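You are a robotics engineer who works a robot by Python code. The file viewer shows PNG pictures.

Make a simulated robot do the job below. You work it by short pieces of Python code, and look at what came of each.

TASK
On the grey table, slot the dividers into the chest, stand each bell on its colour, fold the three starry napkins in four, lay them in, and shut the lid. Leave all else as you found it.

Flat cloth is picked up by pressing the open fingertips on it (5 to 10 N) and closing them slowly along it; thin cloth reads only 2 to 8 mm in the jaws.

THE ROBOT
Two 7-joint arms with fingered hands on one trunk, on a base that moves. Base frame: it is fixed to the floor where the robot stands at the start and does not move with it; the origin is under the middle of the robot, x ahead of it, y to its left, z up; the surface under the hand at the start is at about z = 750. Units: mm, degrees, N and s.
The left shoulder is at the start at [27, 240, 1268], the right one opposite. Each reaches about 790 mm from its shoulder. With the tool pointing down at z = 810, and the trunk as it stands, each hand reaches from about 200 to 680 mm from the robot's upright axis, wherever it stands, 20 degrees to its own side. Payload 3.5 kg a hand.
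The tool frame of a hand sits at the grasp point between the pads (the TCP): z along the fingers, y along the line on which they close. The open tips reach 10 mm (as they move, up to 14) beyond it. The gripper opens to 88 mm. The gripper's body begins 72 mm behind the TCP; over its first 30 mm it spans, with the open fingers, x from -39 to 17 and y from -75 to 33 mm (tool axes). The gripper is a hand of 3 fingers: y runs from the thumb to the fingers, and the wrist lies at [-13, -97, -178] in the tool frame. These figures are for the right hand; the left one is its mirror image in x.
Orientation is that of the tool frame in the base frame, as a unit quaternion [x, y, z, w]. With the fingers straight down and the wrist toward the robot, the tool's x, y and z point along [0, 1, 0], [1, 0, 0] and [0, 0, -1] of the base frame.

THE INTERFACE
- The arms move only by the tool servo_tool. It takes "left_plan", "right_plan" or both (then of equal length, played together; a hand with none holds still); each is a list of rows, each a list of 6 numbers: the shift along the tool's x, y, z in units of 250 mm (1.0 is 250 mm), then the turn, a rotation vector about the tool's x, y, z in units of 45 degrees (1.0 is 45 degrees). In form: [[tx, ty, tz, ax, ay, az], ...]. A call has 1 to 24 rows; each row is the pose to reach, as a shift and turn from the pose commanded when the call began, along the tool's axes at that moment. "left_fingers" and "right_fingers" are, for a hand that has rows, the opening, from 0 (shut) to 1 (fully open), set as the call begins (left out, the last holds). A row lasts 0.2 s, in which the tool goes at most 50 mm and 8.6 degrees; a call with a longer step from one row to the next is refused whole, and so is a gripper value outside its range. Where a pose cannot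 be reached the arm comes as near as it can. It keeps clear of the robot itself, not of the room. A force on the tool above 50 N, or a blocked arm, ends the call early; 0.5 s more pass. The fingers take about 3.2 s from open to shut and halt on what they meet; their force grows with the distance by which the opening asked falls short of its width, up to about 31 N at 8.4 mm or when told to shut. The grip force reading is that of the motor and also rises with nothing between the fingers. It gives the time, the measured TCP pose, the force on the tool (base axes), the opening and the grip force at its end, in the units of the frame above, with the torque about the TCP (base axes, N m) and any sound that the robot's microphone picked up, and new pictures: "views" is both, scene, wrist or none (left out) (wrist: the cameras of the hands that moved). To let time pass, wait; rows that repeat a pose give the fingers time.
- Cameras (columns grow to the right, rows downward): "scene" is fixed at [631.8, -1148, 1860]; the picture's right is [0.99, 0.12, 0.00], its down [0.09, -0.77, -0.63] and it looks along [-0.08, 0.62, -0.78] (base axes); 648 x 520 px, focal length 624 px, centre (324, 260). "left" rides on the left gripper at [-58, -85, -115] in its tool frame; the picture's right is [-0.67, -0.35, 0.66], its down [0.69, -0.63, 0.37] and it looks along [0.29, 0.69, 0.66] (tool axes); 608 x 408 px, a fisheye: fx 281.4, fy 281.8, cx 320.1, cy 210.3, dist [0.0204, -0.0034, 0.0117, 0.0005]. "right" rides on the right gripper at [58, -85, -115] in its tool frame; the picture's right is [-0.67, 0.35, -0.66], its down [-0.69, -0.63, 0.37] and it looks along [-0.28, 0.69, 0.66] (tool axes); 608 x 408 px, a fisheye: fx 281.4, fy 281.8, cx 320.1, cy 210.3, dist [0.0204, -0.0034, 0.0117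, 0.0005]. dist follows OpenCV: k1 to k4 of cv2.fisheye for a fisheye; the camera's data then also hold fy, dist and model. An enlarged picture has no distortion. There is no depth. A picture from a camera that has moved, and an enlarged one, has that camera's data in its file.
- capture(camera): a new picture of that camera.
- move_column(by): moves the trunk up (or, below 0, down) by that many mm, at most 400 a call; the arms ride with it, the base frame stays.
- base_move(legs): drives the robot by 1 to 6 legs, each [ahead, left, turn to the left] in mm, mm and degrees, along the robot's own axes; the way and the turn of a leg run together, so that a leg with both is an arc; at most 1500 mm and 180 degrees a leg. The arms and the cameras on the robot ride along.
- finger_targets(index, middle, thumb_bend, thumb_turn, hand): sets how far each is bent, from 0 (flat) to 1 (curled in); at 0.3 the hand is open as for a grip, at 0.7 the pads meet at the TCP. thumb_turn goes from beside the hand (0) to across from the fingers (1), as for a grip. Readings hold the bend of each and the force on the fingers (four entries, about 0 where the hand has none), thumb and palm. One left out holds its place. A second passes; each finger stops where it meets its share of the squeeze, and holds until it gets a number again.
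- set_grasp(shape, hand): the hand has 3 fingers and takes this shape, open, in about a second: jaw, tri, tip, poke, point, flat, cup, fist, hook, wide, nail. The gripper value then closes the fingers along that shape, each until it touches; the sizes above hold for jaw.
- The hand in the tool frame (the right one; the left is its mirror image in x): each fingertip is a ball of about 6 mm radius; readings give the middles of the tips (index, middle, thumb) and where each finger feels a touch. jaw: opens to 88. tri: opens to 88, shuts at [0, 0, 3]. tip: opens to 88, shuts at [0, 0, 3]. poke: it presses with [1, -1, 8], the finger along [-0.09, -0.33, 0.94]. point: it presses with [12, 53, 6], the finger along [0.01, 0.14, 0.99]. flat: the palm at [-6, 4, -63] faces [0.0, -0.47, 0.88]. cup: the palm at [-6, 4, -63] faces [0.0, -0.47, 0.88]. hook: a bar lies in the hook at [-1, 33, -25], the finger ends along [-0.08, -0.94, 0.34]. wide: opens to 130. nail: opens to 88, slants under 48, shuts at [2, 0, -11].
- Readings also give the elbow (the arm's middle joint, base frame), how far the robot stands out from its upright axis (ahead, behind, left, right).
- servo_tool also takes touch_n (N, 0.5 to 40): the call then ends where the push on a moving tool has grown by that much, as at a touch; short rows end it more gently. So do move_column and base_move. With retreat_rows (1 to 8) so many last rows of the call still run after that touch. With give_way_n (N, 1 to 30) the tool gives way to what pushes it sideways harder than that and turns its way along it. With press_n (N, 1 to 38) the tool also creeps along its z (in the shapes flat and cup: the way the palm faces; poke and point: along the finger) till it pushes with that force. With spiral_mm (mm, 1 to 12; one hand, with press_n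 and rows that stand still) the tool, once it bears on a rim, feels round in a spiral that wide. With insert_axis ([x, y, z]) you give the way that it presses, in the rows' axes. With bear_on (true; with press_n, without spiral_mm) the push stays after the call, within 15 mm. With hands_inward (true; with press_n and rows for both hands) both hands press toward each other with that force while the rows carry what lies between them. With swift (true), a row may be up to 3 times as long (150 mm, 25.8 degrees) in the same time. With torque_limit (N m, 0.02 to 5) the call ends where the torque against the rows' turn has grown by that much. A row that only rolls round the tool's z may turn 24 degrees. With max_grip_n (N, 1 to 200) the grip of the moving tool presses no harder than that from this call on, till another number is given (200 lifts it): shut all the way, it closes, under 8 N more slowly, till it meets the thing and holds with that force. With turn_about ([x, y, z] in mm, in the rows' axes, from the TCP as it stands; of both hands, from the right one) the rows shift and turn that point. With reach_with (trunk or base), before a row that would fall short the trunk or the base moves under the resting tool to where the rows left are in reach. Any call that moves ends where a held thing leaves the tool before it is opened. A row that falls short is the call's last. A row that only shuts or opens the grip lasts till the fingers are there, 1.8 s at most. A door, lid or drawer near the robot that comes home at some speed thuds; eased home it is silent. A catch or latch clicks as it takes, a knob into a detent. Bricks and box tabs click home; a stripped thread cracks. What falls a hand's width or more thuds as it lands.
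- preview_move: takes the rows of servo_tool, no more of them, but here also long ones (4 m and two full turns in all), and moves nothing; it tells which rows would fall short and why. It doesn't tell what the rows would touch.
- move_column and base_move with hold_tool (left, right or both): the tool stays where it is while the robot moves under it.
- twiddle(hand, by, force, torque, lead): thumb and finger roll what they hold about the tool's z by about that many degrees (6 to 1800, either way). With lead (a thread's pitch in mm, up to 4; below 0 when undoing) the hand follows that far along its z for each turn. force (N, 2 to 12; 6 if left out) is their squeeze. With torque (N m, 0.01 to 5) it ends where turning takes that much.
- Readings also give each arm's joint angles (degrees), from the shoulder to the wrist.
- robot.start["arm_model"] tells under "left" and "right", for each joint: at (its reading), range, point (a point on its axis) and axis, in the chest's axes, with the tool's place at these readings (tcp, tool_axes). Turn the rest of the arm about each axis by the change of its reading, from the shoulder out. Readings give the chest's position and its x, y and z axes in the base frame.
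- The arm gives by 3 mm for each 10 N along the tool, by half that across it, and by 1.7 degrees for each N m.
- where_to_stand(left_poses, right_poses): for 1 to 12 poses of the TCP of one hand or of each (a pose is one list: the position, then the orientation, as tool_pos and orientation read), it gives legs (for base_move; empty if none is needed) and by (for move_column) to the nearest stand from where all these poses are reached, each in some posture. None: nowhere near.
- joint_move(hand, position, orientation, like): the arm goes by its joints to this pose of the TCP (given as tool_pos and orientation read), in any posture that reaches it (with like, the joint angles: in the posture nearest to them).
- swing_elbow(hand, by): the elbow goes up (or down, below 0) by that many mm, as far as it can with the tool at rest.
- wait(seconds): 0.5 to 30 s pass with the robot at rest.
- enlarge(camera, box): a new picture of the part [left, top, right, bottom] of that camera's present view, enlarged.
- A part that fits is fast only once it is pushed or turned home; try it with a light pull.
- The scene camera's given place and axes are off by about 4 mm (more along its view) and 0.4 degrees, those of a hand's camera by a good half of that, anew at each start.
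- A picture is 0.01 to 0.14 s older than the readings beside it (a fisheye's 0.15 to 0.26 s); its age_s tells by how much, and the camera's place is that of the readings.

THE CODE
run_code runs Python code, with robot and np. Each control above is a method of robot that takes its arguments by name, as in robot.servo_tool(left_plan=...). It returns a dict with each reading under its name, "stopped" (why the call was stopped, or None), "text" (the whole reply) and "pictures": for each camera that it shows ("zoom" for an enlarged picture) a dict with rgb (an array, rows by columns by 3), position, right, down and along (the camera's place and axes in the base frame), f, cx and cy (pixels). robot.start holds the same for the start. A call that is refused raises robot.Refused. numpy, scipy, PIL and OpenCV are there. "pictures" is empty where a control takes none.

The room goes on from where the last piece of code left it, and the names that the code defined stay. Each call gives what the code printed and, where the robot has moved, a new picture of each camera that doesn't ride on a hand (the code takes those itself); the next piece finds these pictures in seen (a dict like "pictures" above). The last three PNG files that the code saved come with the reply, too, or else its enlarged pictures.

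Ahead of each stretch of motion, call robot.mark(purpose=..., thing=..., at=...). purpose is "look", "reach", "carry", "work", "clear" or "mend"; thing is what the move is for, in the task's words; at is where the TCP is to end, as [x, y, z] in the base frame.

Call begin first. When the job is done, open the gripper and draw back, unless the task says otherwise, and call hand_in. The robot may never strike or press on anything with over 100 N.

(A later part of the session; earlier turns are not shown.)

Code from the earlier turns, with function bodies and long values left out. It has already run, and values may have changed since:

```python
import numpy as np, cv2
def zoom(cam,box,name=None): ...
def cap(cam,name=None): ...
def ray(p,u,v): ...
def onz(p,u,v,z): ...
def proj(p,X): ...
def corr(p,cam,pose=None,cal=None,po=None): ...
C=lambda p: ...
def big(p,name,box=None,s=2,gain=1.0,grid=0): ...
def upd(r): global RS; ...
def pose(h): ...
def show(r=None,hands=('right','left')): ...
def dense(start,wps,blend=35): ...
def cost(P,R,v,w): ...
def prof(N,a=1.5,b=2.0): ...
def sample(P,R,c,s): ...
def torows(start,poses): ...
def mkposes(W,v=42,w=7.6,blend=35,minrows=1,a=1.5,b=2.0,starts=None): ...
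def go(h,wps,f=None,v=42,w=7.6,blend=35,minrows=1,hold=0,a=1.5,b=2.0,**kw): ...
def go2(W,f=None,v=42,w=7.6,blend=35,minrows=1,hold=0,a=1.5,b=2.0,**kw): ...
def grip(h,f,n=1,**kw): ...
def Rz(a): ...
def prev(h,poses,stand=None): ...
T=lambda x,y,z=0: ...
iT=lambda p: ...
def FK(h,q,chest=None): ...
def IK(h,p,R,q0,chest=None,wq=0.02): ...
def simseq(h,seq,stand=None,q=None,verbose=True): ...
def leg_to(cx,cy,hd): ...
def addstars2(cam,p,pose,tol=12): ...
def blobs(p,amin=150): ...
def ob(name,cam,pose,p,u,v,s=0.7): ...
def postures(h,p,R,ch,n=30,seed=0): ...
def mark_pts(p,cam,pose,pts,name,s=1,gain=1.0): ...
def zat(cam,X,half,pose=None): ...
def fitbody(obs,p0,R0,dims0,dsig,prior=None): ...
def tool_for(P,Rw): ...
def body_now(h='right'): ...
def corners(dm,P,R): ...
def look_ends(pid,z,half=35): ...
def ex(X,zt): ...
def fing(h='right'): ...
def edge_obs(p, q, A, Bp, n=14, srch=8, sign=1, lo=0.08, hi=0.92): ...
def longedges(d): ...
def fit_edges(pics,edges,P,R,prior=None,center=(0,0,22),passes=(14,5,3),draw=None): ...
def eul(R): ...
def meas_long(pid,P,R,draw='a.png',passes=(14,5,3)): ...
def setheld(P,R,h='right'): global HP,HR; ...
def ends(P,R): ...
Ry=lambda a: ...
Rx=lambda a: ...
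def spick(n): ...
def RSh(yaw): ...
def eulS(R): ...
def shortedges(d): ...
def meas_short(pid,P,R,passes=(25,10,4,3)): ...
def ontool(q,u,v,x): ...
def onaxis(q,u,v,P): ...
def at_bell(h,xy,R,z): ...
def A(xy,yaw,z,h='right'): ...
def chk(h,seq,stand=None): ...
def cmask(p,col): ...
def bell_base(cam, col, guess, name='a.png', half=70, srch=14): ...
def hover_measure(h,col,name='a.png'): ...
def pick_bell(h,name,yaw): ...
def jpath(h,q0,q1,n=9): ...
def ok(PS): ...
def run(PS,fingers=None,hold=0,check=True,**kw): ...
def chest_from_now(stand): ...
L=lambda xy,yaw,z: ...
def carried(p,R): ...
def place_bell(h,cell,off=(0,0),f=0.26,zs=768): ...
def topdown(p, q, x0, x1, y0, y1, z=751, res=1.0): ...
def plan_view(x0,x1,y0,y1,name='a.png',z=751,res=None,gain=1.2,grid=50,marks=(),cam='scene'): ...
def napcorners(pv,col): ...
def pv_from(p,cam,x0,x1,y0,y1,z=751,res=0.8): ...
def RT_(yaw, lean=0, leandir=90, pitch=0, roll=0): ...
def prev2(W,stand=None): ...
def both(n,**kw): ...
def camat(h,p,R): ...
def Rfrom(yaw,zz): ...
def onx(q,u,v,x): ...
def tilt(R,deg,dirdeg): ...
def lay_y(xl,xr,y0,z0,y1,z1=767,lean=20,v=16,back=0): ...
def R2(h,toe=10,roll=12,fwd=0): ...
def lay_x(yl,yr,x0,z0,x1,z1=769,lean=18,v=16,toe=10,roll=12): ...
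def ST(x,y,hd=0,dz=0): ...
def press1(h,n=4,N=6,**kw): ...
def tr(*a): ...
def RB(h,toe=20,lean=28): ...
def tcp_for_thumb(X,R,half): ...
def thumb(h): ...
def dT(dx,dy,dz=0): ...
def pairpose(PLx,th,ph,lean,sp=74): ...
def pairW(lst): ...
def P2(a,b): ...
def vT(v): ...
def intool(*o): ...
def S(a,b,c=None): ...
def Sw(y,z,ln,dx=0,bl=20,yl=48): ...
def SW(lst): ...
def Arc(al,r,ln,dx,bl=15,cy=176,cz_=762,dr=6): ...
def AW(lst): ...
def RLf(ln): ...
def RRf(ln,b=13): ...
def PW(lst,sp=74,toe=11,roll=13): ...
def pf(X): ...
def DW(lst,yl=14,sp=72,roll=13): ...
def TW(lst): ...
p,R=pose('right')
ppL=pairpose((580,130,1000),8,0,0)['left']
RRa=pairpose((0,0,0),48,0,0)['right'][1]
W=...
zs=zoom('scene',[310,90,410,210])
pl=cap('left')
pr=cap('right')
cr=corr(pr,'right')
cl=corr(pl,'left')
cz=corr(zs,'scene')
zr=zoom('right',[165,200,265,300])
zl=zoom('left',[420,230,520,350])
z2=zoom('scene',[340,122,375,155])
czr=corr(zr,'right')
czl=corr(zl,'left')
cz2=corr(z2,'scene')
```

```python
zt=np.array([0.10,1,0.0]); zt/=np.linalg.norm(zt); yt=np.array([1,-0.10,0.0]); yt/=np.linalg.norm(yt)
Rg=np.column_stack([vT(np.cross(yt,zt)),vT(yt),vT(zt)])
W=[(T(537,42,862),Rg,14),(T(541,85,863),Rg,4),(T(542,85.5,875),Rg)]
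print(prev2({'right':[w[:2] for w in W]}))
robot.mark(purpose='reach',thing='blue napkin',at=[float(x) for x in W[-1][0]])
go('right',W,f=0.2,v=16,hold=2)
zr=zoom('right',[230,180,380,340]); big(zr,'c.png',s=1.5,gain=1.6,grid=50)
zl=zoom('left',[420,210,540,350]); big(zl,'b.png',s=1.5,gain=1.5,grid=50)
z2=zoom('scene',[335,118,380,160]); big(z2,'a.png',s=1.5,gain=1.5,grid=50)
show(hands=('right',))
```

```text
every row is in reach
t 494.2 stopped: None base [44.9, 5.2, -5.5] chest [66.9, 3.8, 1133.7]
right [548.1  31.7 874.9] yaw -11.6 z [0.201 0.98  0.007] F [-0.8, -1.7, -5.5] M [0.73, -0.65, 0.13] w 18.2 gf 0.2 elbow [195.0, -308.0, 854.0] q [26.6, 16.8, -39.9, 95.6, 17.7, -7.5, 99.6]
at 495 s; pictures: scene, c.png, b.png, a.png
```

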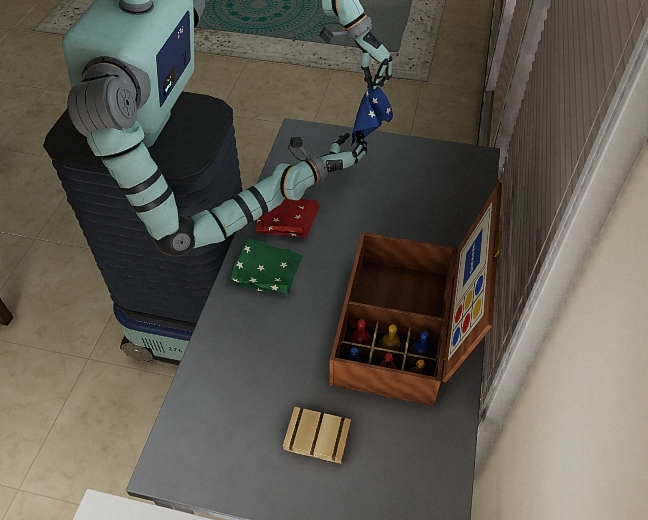

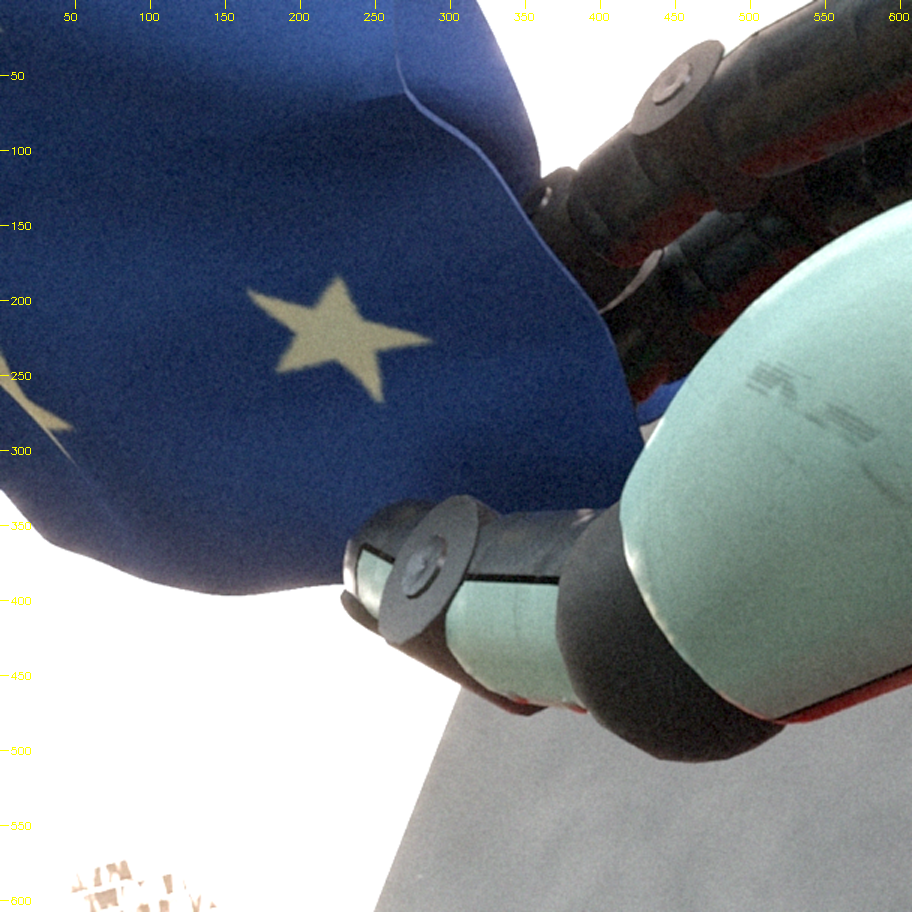

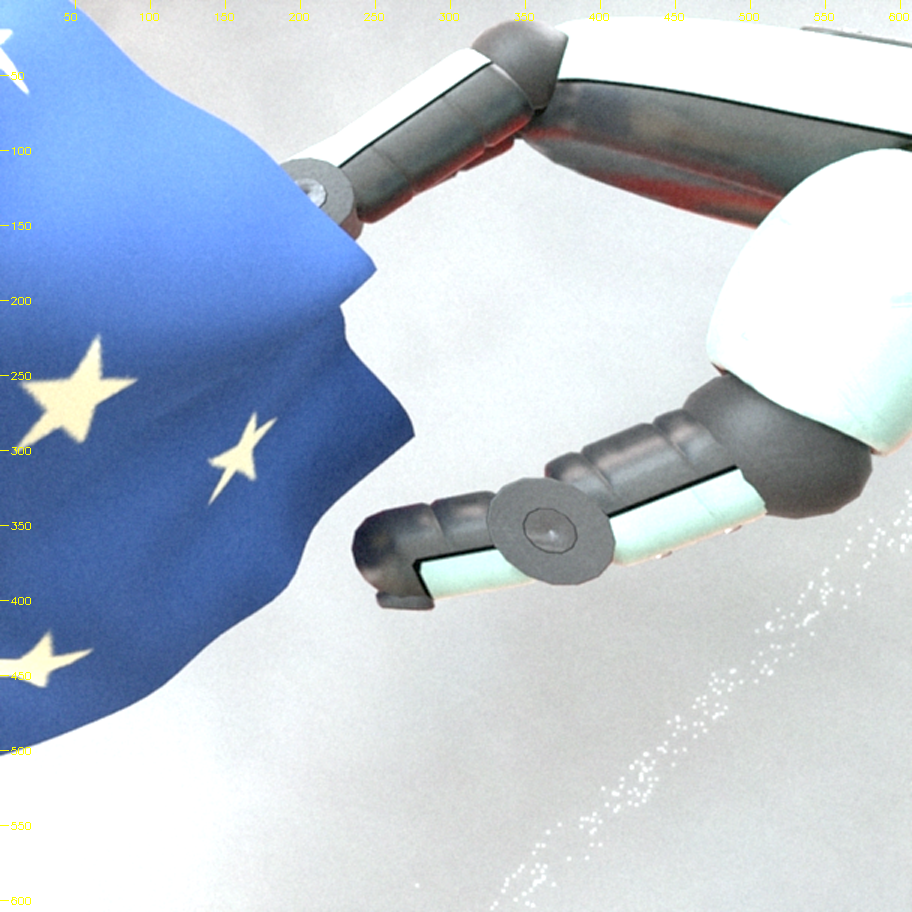

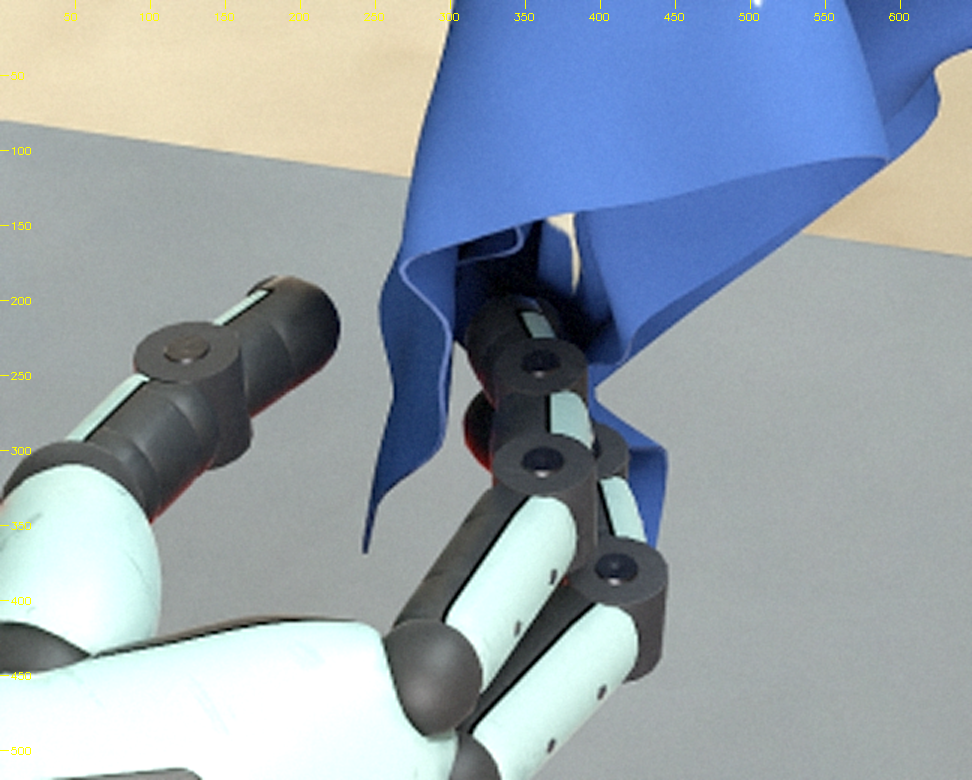

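```python
robot.mark(purpose='work',thing='blue napkin',at=[float(x) for x in pose('right')[0]])
upd(robot.servo_tool(right_plan=[[0]*6]*6,right_fingers=0,max_grip_n=14))
fing('right')
zr=zoom('right',[230,180,380,340]); big(zr,'c.png',s=1.5,gain=1.6,grid=50)
z2=zoom('scene',[335,118,380,160]); big(z2,'a.png',s=1.5,gain=1.5,grid=50)
show()
```

```text
497.2 [[4.7, 1.1, 2.7], [-10.8, -0.9, 3.1], [0.2, -4.1, 3.0]] [0.1, 0.0, 0.0, 0.1, 0.0, 0.0] [None, None, [2.9, -22.3, 10.5]] 13.6
t 497.2 stopped: None base [44.9, 5.2, -5.5] chest [66.9, 3.8, 1133.7]
right [548.   31.7 874.9] yaw -11.6 z [0.201 0.98  0.007] F [-0.5, -1.1, -5.5] M [0.89, -0.64, 0.01] w 0.0 gf 13.6 elbow [195.0, -308.0, 854.0] q [26.6, 16.8, -39.9, 95.6, 17.7, -7.4, 99.6]
left [590.3  72.4 999.9] yaw -16.8 z [-0.013 -0.109 -0.994] F [-1.6, 0.4, -0.9] M [-0.16, -0.19, -0.04] w 0.0 gf 13.6 elbow [382.0, 373.0, 1279.0] q [119.5, 65.3, -107.9, 114.5, 83.8, -52.1, 91.6]
at 497 s; pictures: scene, c.png, a.png
```

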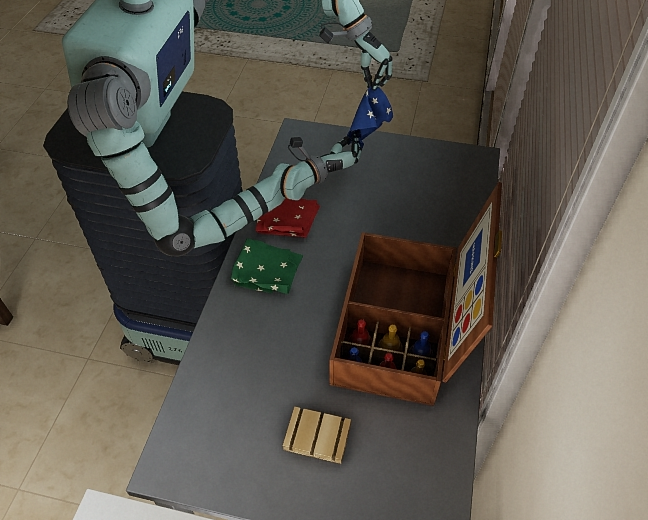

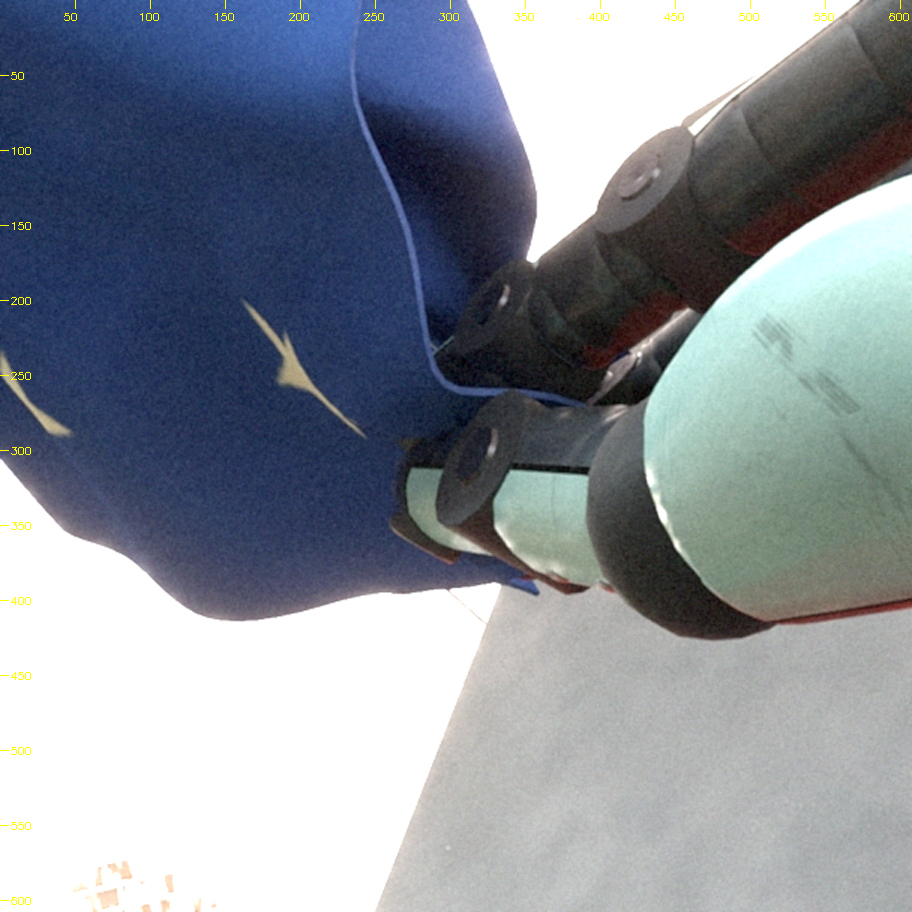

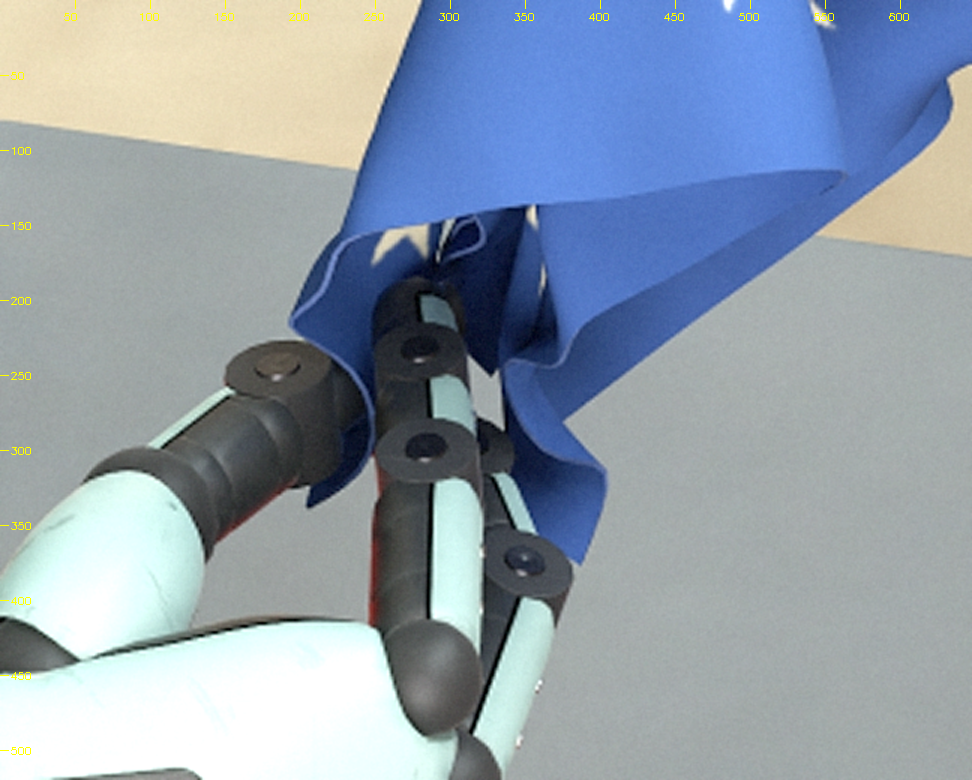

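```python
pl0,Rl0=pose('left')
WR=[(T(512,25,905),pairpose((0,0,0),55,0,0)['right'][1],30),(T(492,-12,985),pairpose((0,0,0),22,0,8)['right'][1],40),(T(510,5,1110),RT_(5,18,185))]
WL=[(T(574,105,985),Rl0,30),(T(566,85,985),R2('left',14,18,5),30),(T(552,62,1005),R2('left',18,35,8))]
PS=mkposes({'left':WL,'right':WR},v=24); print([round(float(np.linalg.norm(a[0]-b[0]))) for a,b in zip(PS['left'],PS['right'])])
print(prev2({'left':PS['left'],'right':PS['right']}))
```

```text
[135, 130, 127, 124, 121, 117, 116, 114, 112, 110, 108, 111, 117, 124, 127]
every row is in reach
at 497 s; pictures: scene
```

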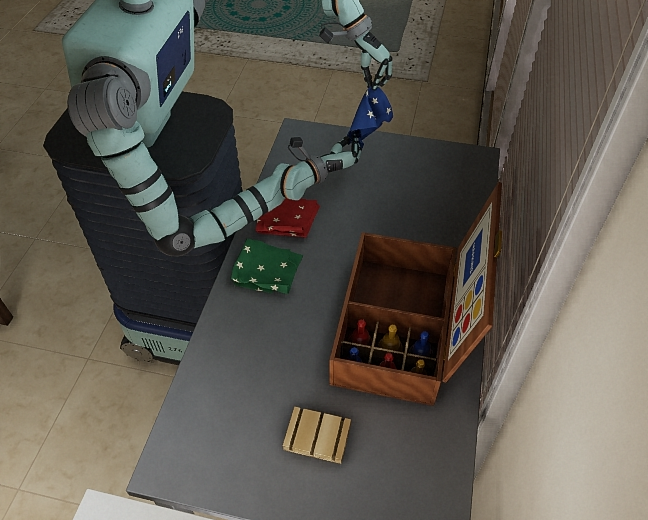

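```python
WL[-1]=(T(556,68,1003),R2('left',18,42,8))
robot.mark(purpose='mend',thing='blue napkin',at=[float(x) for x in WR[-1][0]])
go2({'left':WL,'right':WR},v=26)
p,R=pose('left')
robot.mark(purpose='clear',thing='blue napkin',at=[float(x) for x in T(520,170,930)])
go('left',[(p-R[:,2]*8,R)],f=0.36,v=4,minrows=5)
go('left',[(p-R[:,2]*45+dT(0,15,-10),R,20),(T(515,170,935),R2('left',15,55,5))],f=0.36,v=26,hold=5)
zs=zoom('scene',[280,60,400,230]); big(zs,'a.png',s=1.6,gain=1.5,grid=50)
pl=cap('left'); pr=cap('right')
big(pl,'b.png',s=2,gain=1.4,grid=50); big(pr,'c.png',s=2,gain=1.5,grid=50)
show()
```

```text
t 505.3 stopped: None base [44.9, 5.2, -5.5] chest [66.2, 4.6, 1135.8]
right [ 508.3  -46.4 1110.4] yaw -0.6 z [ 0.307 -0.002 -0.952] F [0.7, 0.2, 0.4] M [0.1, -0.07, -0.18] w 0.0 gf 14.0 elbow [376.0, -343.0, 1216.0] q [103.4, 43.2, -61.8, 124.1, 96.7, -126.4, 135.9]
left [529.4 118.6 935.1] yaw -14.8 z [-0.032 -0.817 -0.575] F [-1.7, 1.5, -1.8] M [-0.1, -0.12, 0.09] w 31.6 gf 0.1 elbow [273.0, 504.0, 1091.0] q [40.0, 80.8, -52.5, 120.9, 8.3, 0.2, 116.4]
at 506 s; pictures: scene, a.png, b.png, c.png
```

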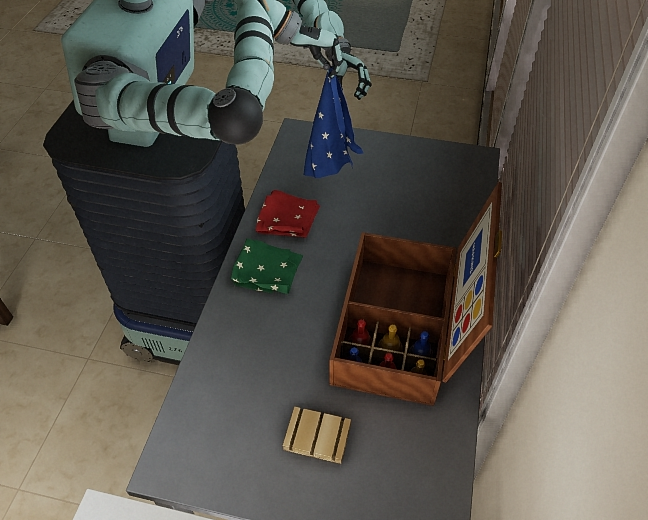

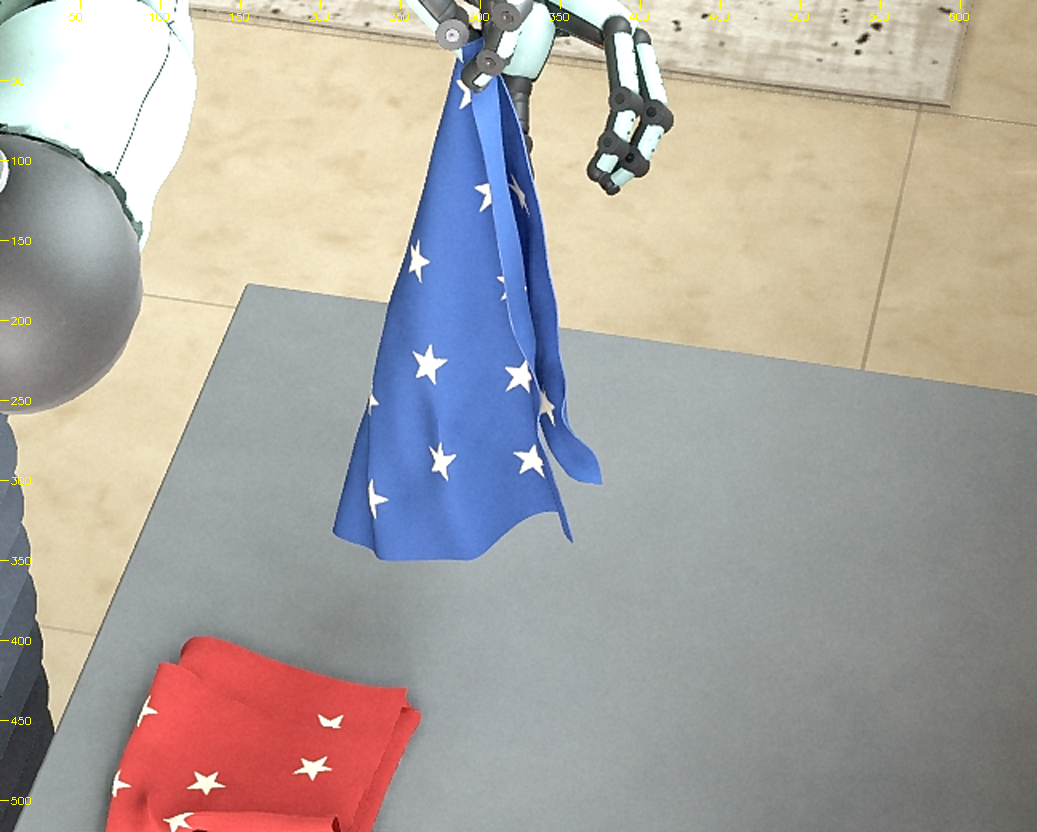

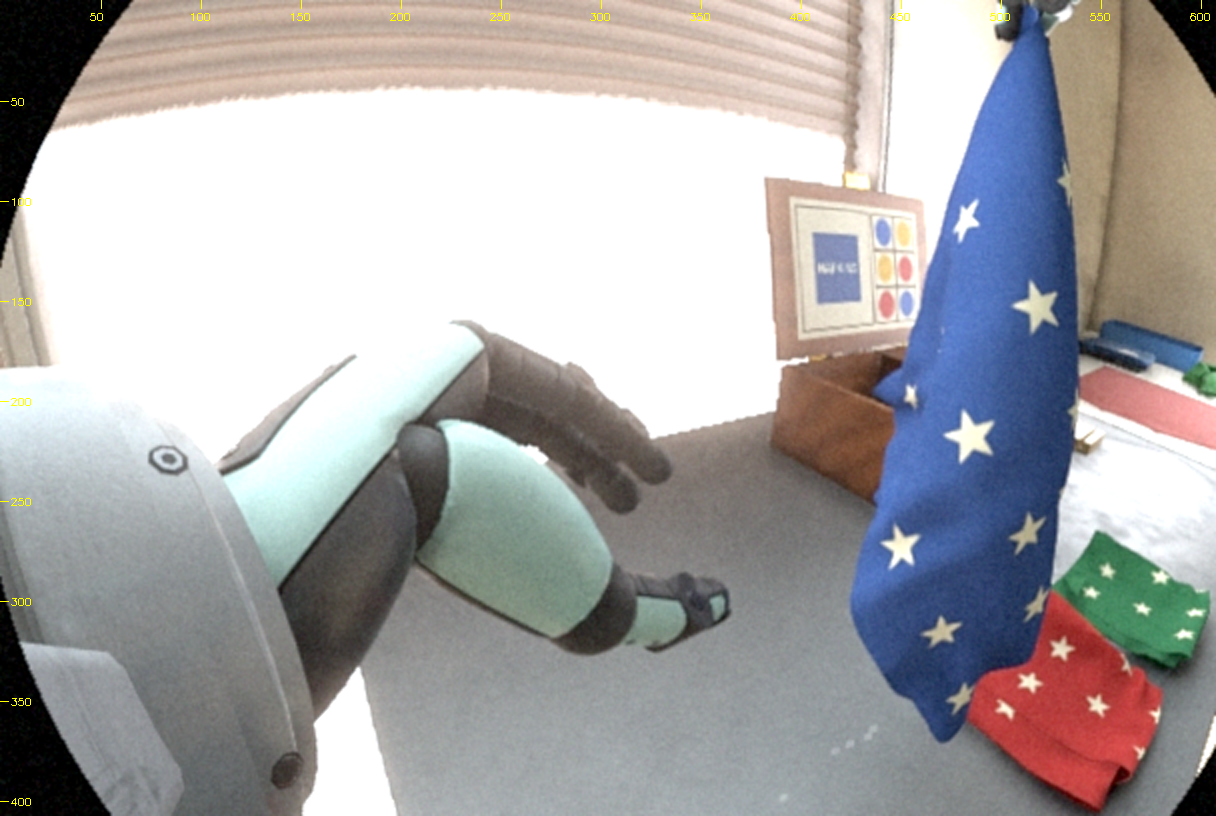

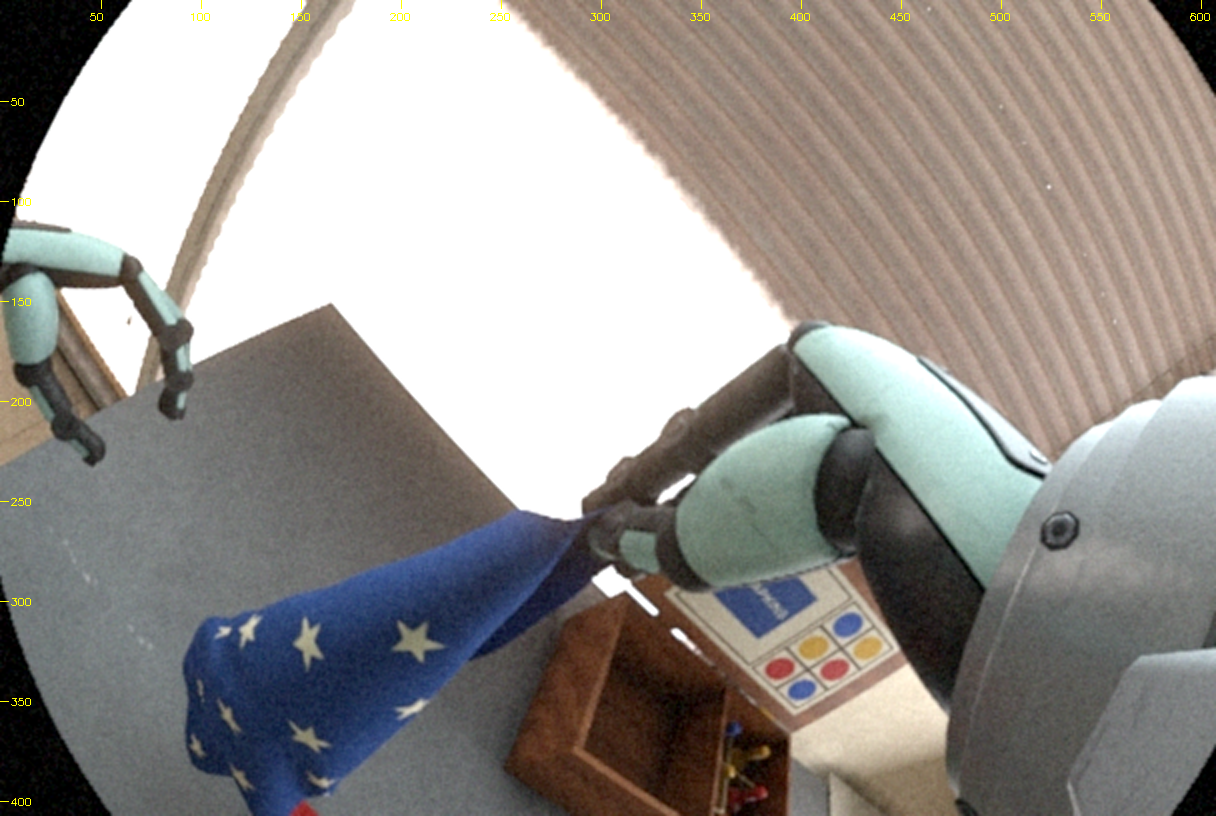

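```python
cr=corr(pr,'right'); cl=corr(pl,'left'); cz=corr(zs,'scene')
print('A?',tr((cl,436,195),(cz,375,302)),tr((cl,436,195),(cz,357,339)))
for nm,uv in [('tip1',(375,302)),('tip2',(357,339))]:
    print(nm,[iT(onz(cz,*uv,zz)).round() for zz in (840,860,880,900)])
z2=zoom('scene',[325,115,375,175]); big(z2,'a.png',s=1.6,gain=1.5,grid=50)
zl=zoom('left',[410,120,520,260]); big(zl,'b.png',s=1.5,gain=1.5,grid=50)
zr=zoom('right',[130,240,330,408]); big(zr,'c.png',s=1.5,gain=1.6,grid=50)
```

```text
A? (array([582., -26., 918.]), [9.0, 9.0]) (array([584., -48., 909.]), [20.4, 20.4])
tip1 [array([561.,  54., 840.]), array([564.,  32., 860.]), array([568.,  10., 880.]), array([571., -13., 900.])]
tip2 [array([555.,   9., 840.]), array([559., -12., 860.]), array([562., -34., 880.]), array([566., -55., 900.])]
at 507 s; pictures: a.png, b.png, c.png
```

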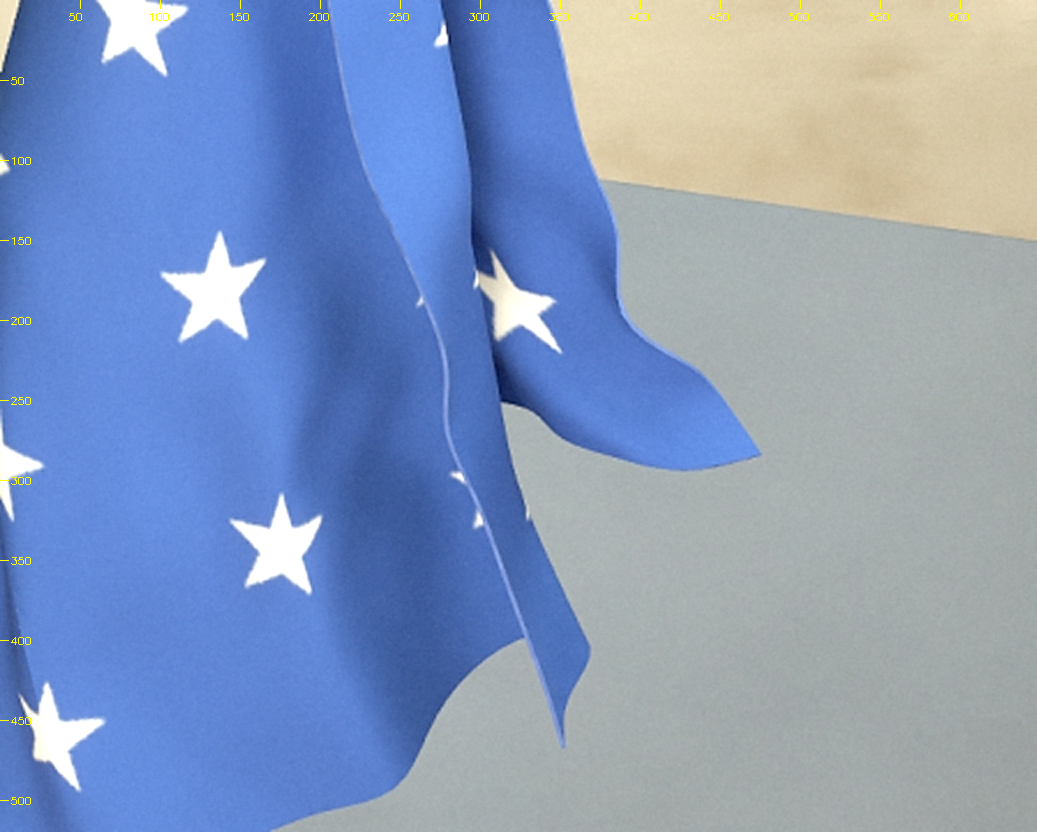

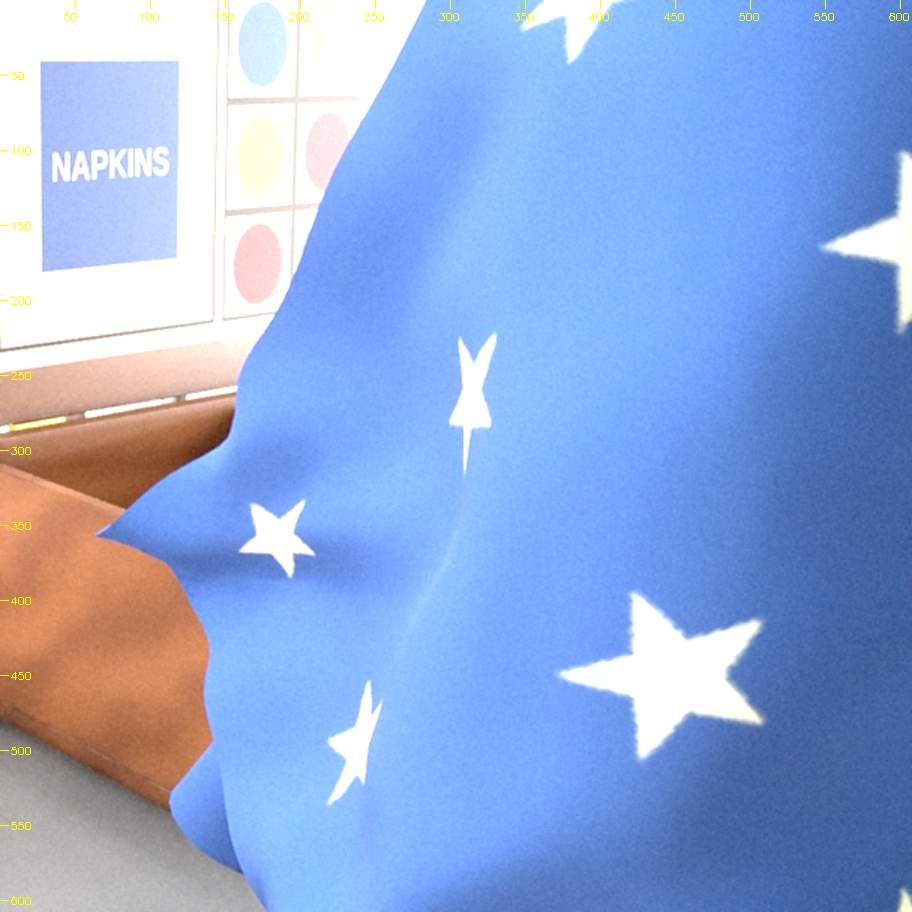

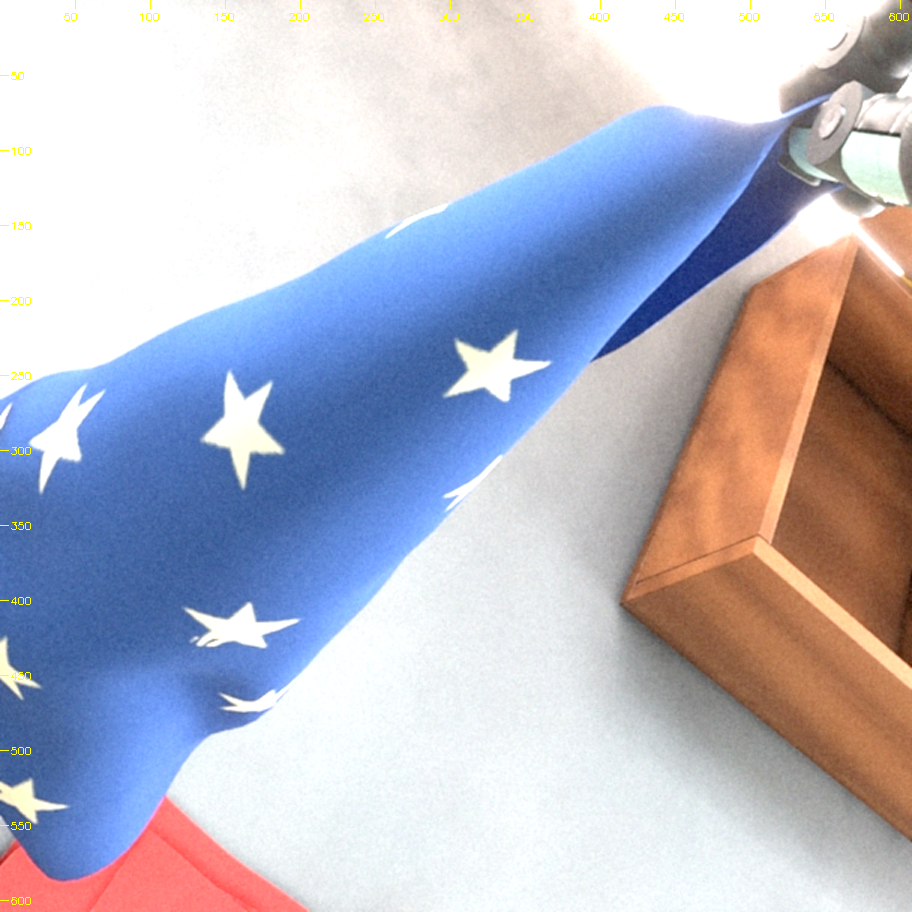

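```python
czl=corr(zl,'left'); cz2=corr(z2,'scene')
print('tip',tr((czl,65,358),(cz2,475,283)),'star',tr((czl,186,357),(cz2,318,197)))
print('side',tr((czl,105,322),(cz2,437,232)),tr((czl,152,292),(cz2,392,198)),tr((czl,160,245),(cz2,385,145)))
print('end',tr((czl,110,375),(cz2,425,293)),tr((czl,139,432),(cz2,350,272)))
def epi(ca,uv,cb,ss):
    o,d=ray(ca,*uv); return [(iT(o+d*s).round(),np.round(proj(cb,o+d*s))) for s in ss]
for uv in [(110,375),(139,432),(105,322)]: print(uv,epi(czl,uv,cz2,np.arange(260,330,15)))
```

```text
tip (array([591.,   7., 920.]), [0.6, 0.6]) star (array([548.,  15., 935.]), [0.7, 0.7])
side (array([580.,   8., 934.]), [0.8, 0.8]) (array([569.,   5., 946.]), [0.2, 0.2]) (array([566.,  10., 960.]), [0.2, 0.2])
end (array([579.,   2., 918.]), [0.6, 0.6]) (array([557.,  15., 911.]), [0.1, 0.1])
(110, 375) [(array([551.,  42., 935.]), array([349., 134.])), (array([559.,  30., 930.]), array([370., 181.])), (array([567.,  19., 925.]), array([391., 228.])), (array([575.,   7., 920.]), array([412., 275.])), (array([583.,  -5., 915.]), array([433., 323.]))]
(139, 432) [(array([541.,  41., 923.]), array([311., 166.])), (array([548.,  29., 918.]), array([329., 214.])), (array([556.,  17., 912.]), array([348., 263.])), (array([563.,   5., 906.]), array([366., 312.])), (array([571.,  -6., 901.]), array([385., 361.]))]
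(105, 322) [(array([556.,  41., 947.]), array([368., 104.])), (array([564.,  29., 942.]), array([390., 150.])), (array([572.,  17., 938.]), array([412., 195.])), (array([581.,   6., 934.]), array([435., 241.])), (array([589.,  -6., 929.]), array([458., 288.]))]
at 507 s; pictures: none, as the robot has not moved
```

```python
def Rframe(zt,yt):
    zt=np.array(zt,float); zt/=np.linalg.norm(zt); yt=np.array(yt,float); yt-=zt*(yt@zt); yt/=np.linalg.norm(yt)
    return np.column_stack([vT(np.cross(yt,zt)),vT(yt),vT(zt)])
Rg=Rframe((-0.33,-0.88,-0.33),(0.94,-0.34,0))
W={'right':[(T(500,5,1110),RT_(75,18,255))],'left':[(T(548,150,945),Rg)]}
print(prev2(W))
robot.mark(purpose='reach',thing='blue napkin',at=[float(x) for x in W['left'][0][0]])
go2(W,f={'left':0.36,'right':0},v=20,w=7,b=4,hold=5)
zs=zoom('scene',[290,70,390,190]); big(zs,'a.png',s=1.6,gain=1.5,grid=50)
pl=cap('left'); pr=cap('right')
big(pl,'b.png',s=2,gain=1.4,grid=50); big(pr,'c.png',s=2,gain=1.5,grid=50)
show()
```

```text
every row is in reach
t 510.9 stopped: None base [44.9, 5.2, -5.5] chest [67.3, 4.0, 1134.4]
right [ 498.1  -45.3 1110.1] yaw 68.9 z [ 0.107  0.284 -0.953] F [-1.3, -1.9, -1.1] M [0.4, -0.19, -0.1] w 0.0 gf 13.8 elbow [352.0, -396.0, 1083.0] q [73.7, 43.8, -28.6, 112.6, 111.7, -85.1, 26.6]
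left [560.3  94.  944.7] yaw -26.0 z [-0.415 -0.848 -0.33 ] F [-1.8, 1.7, -4.1] M [-0.43, 0.29, 0.08] w 31.6 gf 0.1 elbow [348.0, 458.0, 1120.1] q [69.3, 73.7, -81.7, 98.2, -1.2, 35.3, 135.0]
at 512 s; pictures: scene, a.png, b.png, c.png
```

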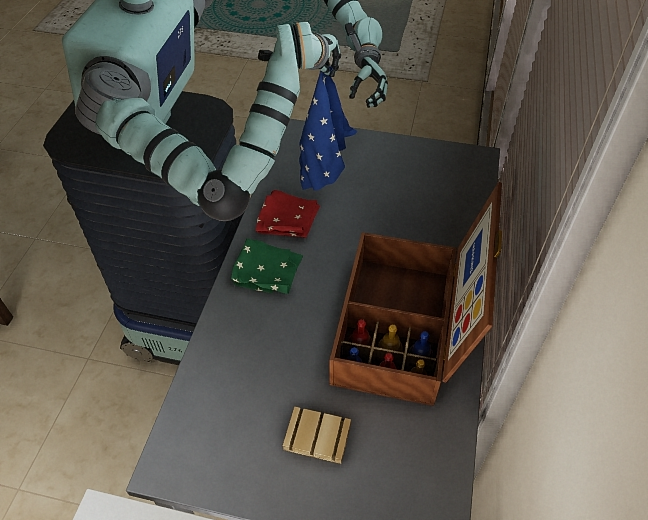

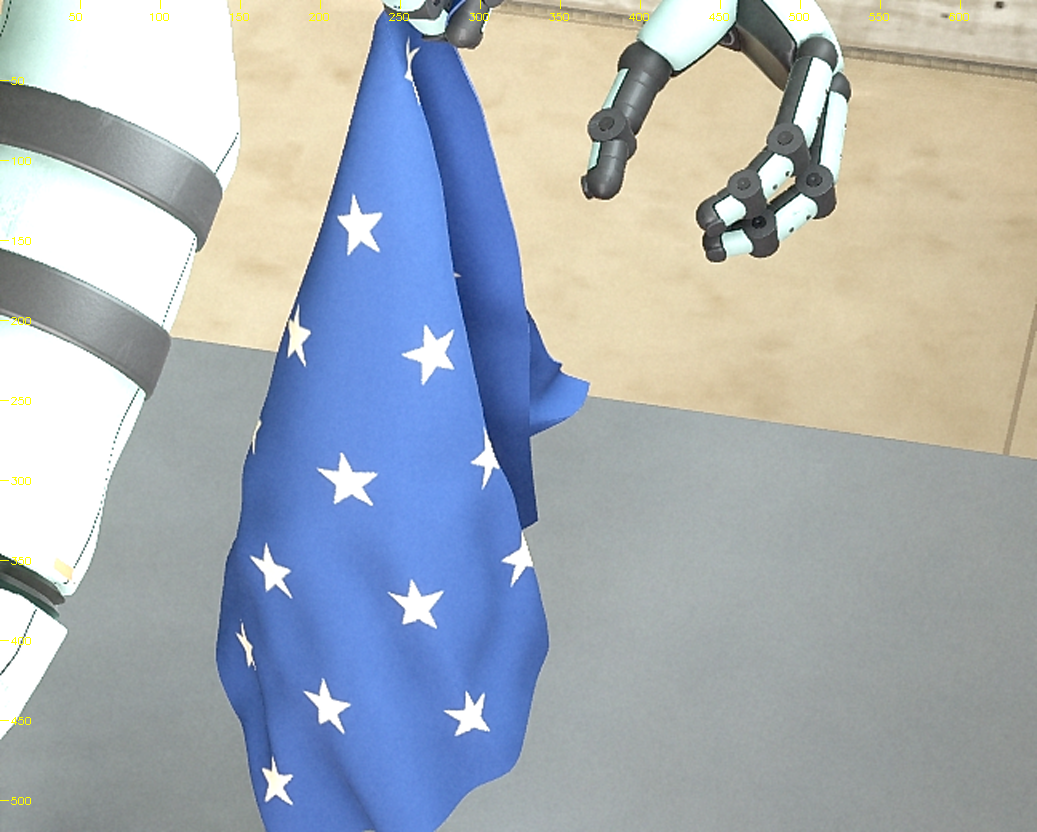

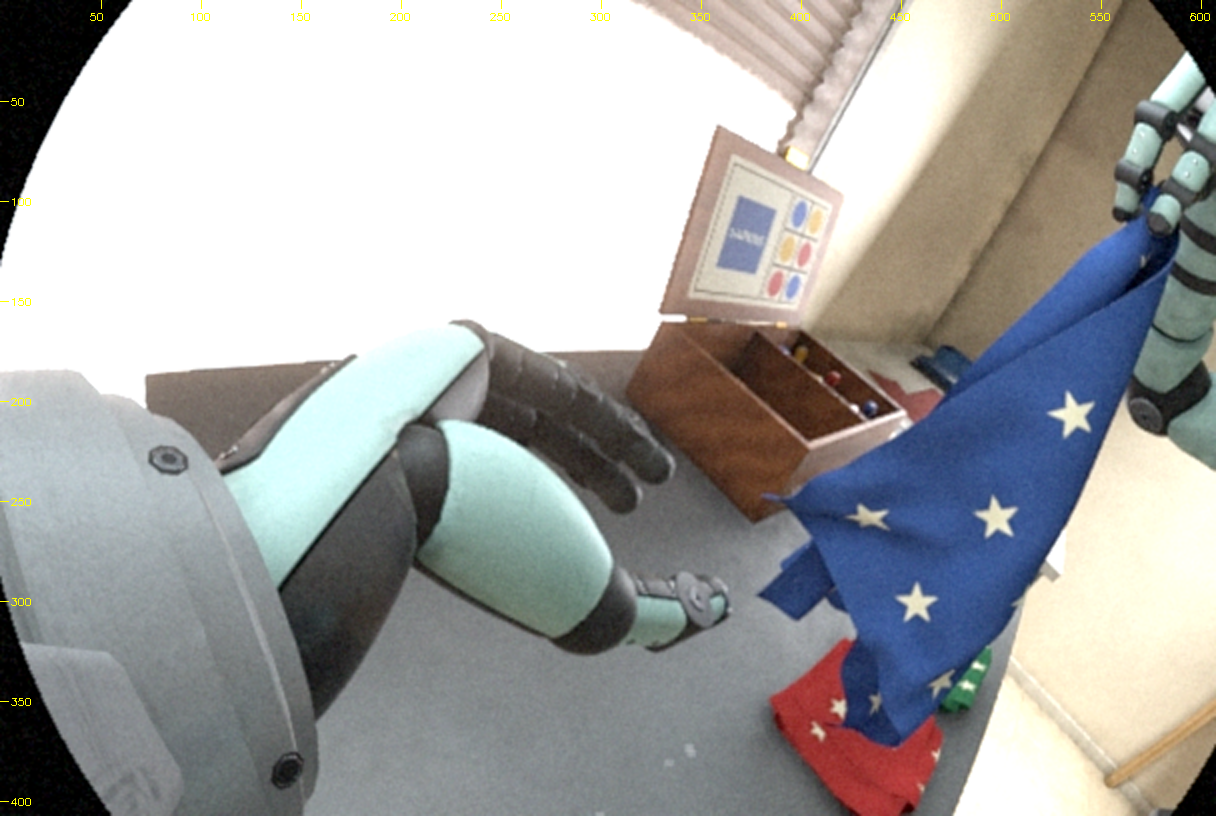

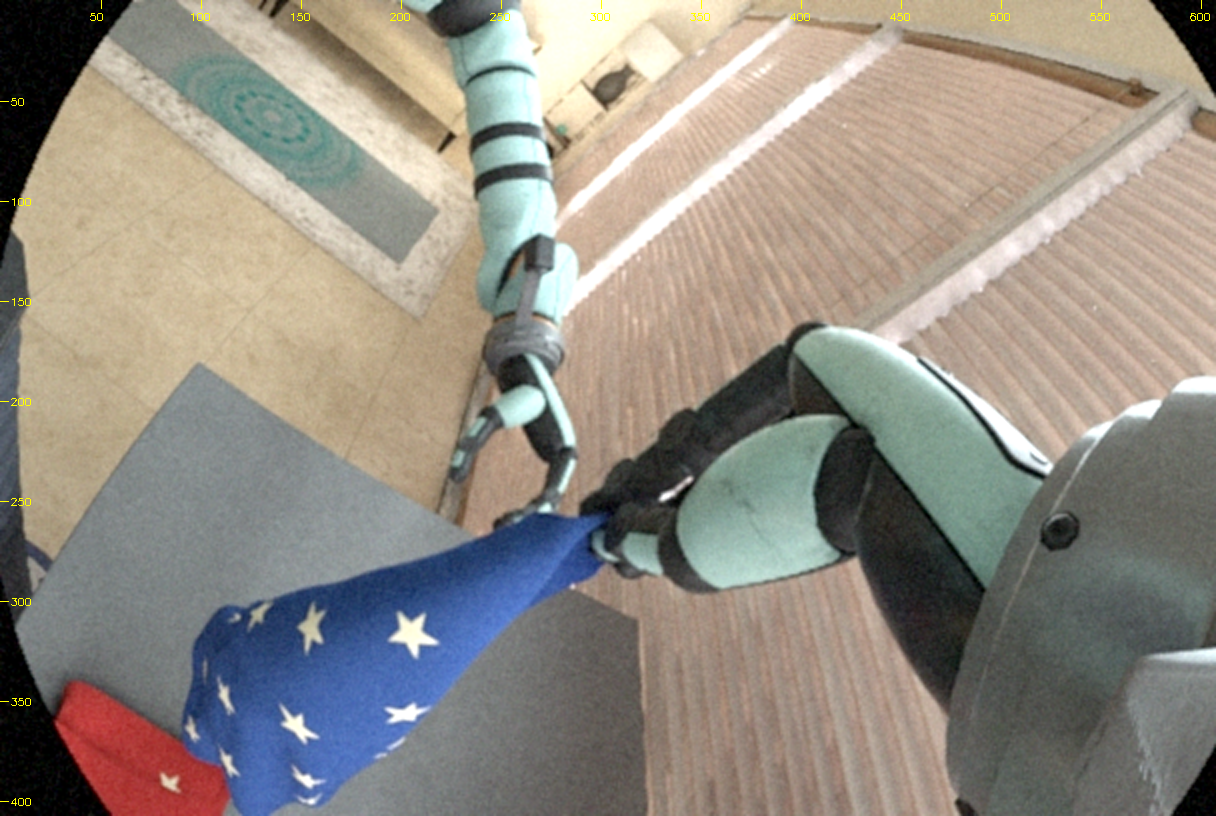

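```python
z2=zoom('scene',[332,108,372,148]); big(z2,'a.png',s=1.6,gain=1.5,grid=50)
zl=zoom('left',[365,200,475,320]); big(zl,'b.png',s=1.5,gain=1.5,grid=50)
czl=corr(zl,'left'); cz2=corr(z2,'scene'); cl=corr(pl,'left'); cz=corr(zs,'scene')
print(tr((cl,381,247),(cz,368,238)), tr((cl,379,297),(cz,335,325)))
```

```text
(array([547.,  70., 929.]), [7.9, 7.9]) (array([529.,  51., 879.]), [3.6, 3.6])
at 514 s; pictures: a.png, b.png
```

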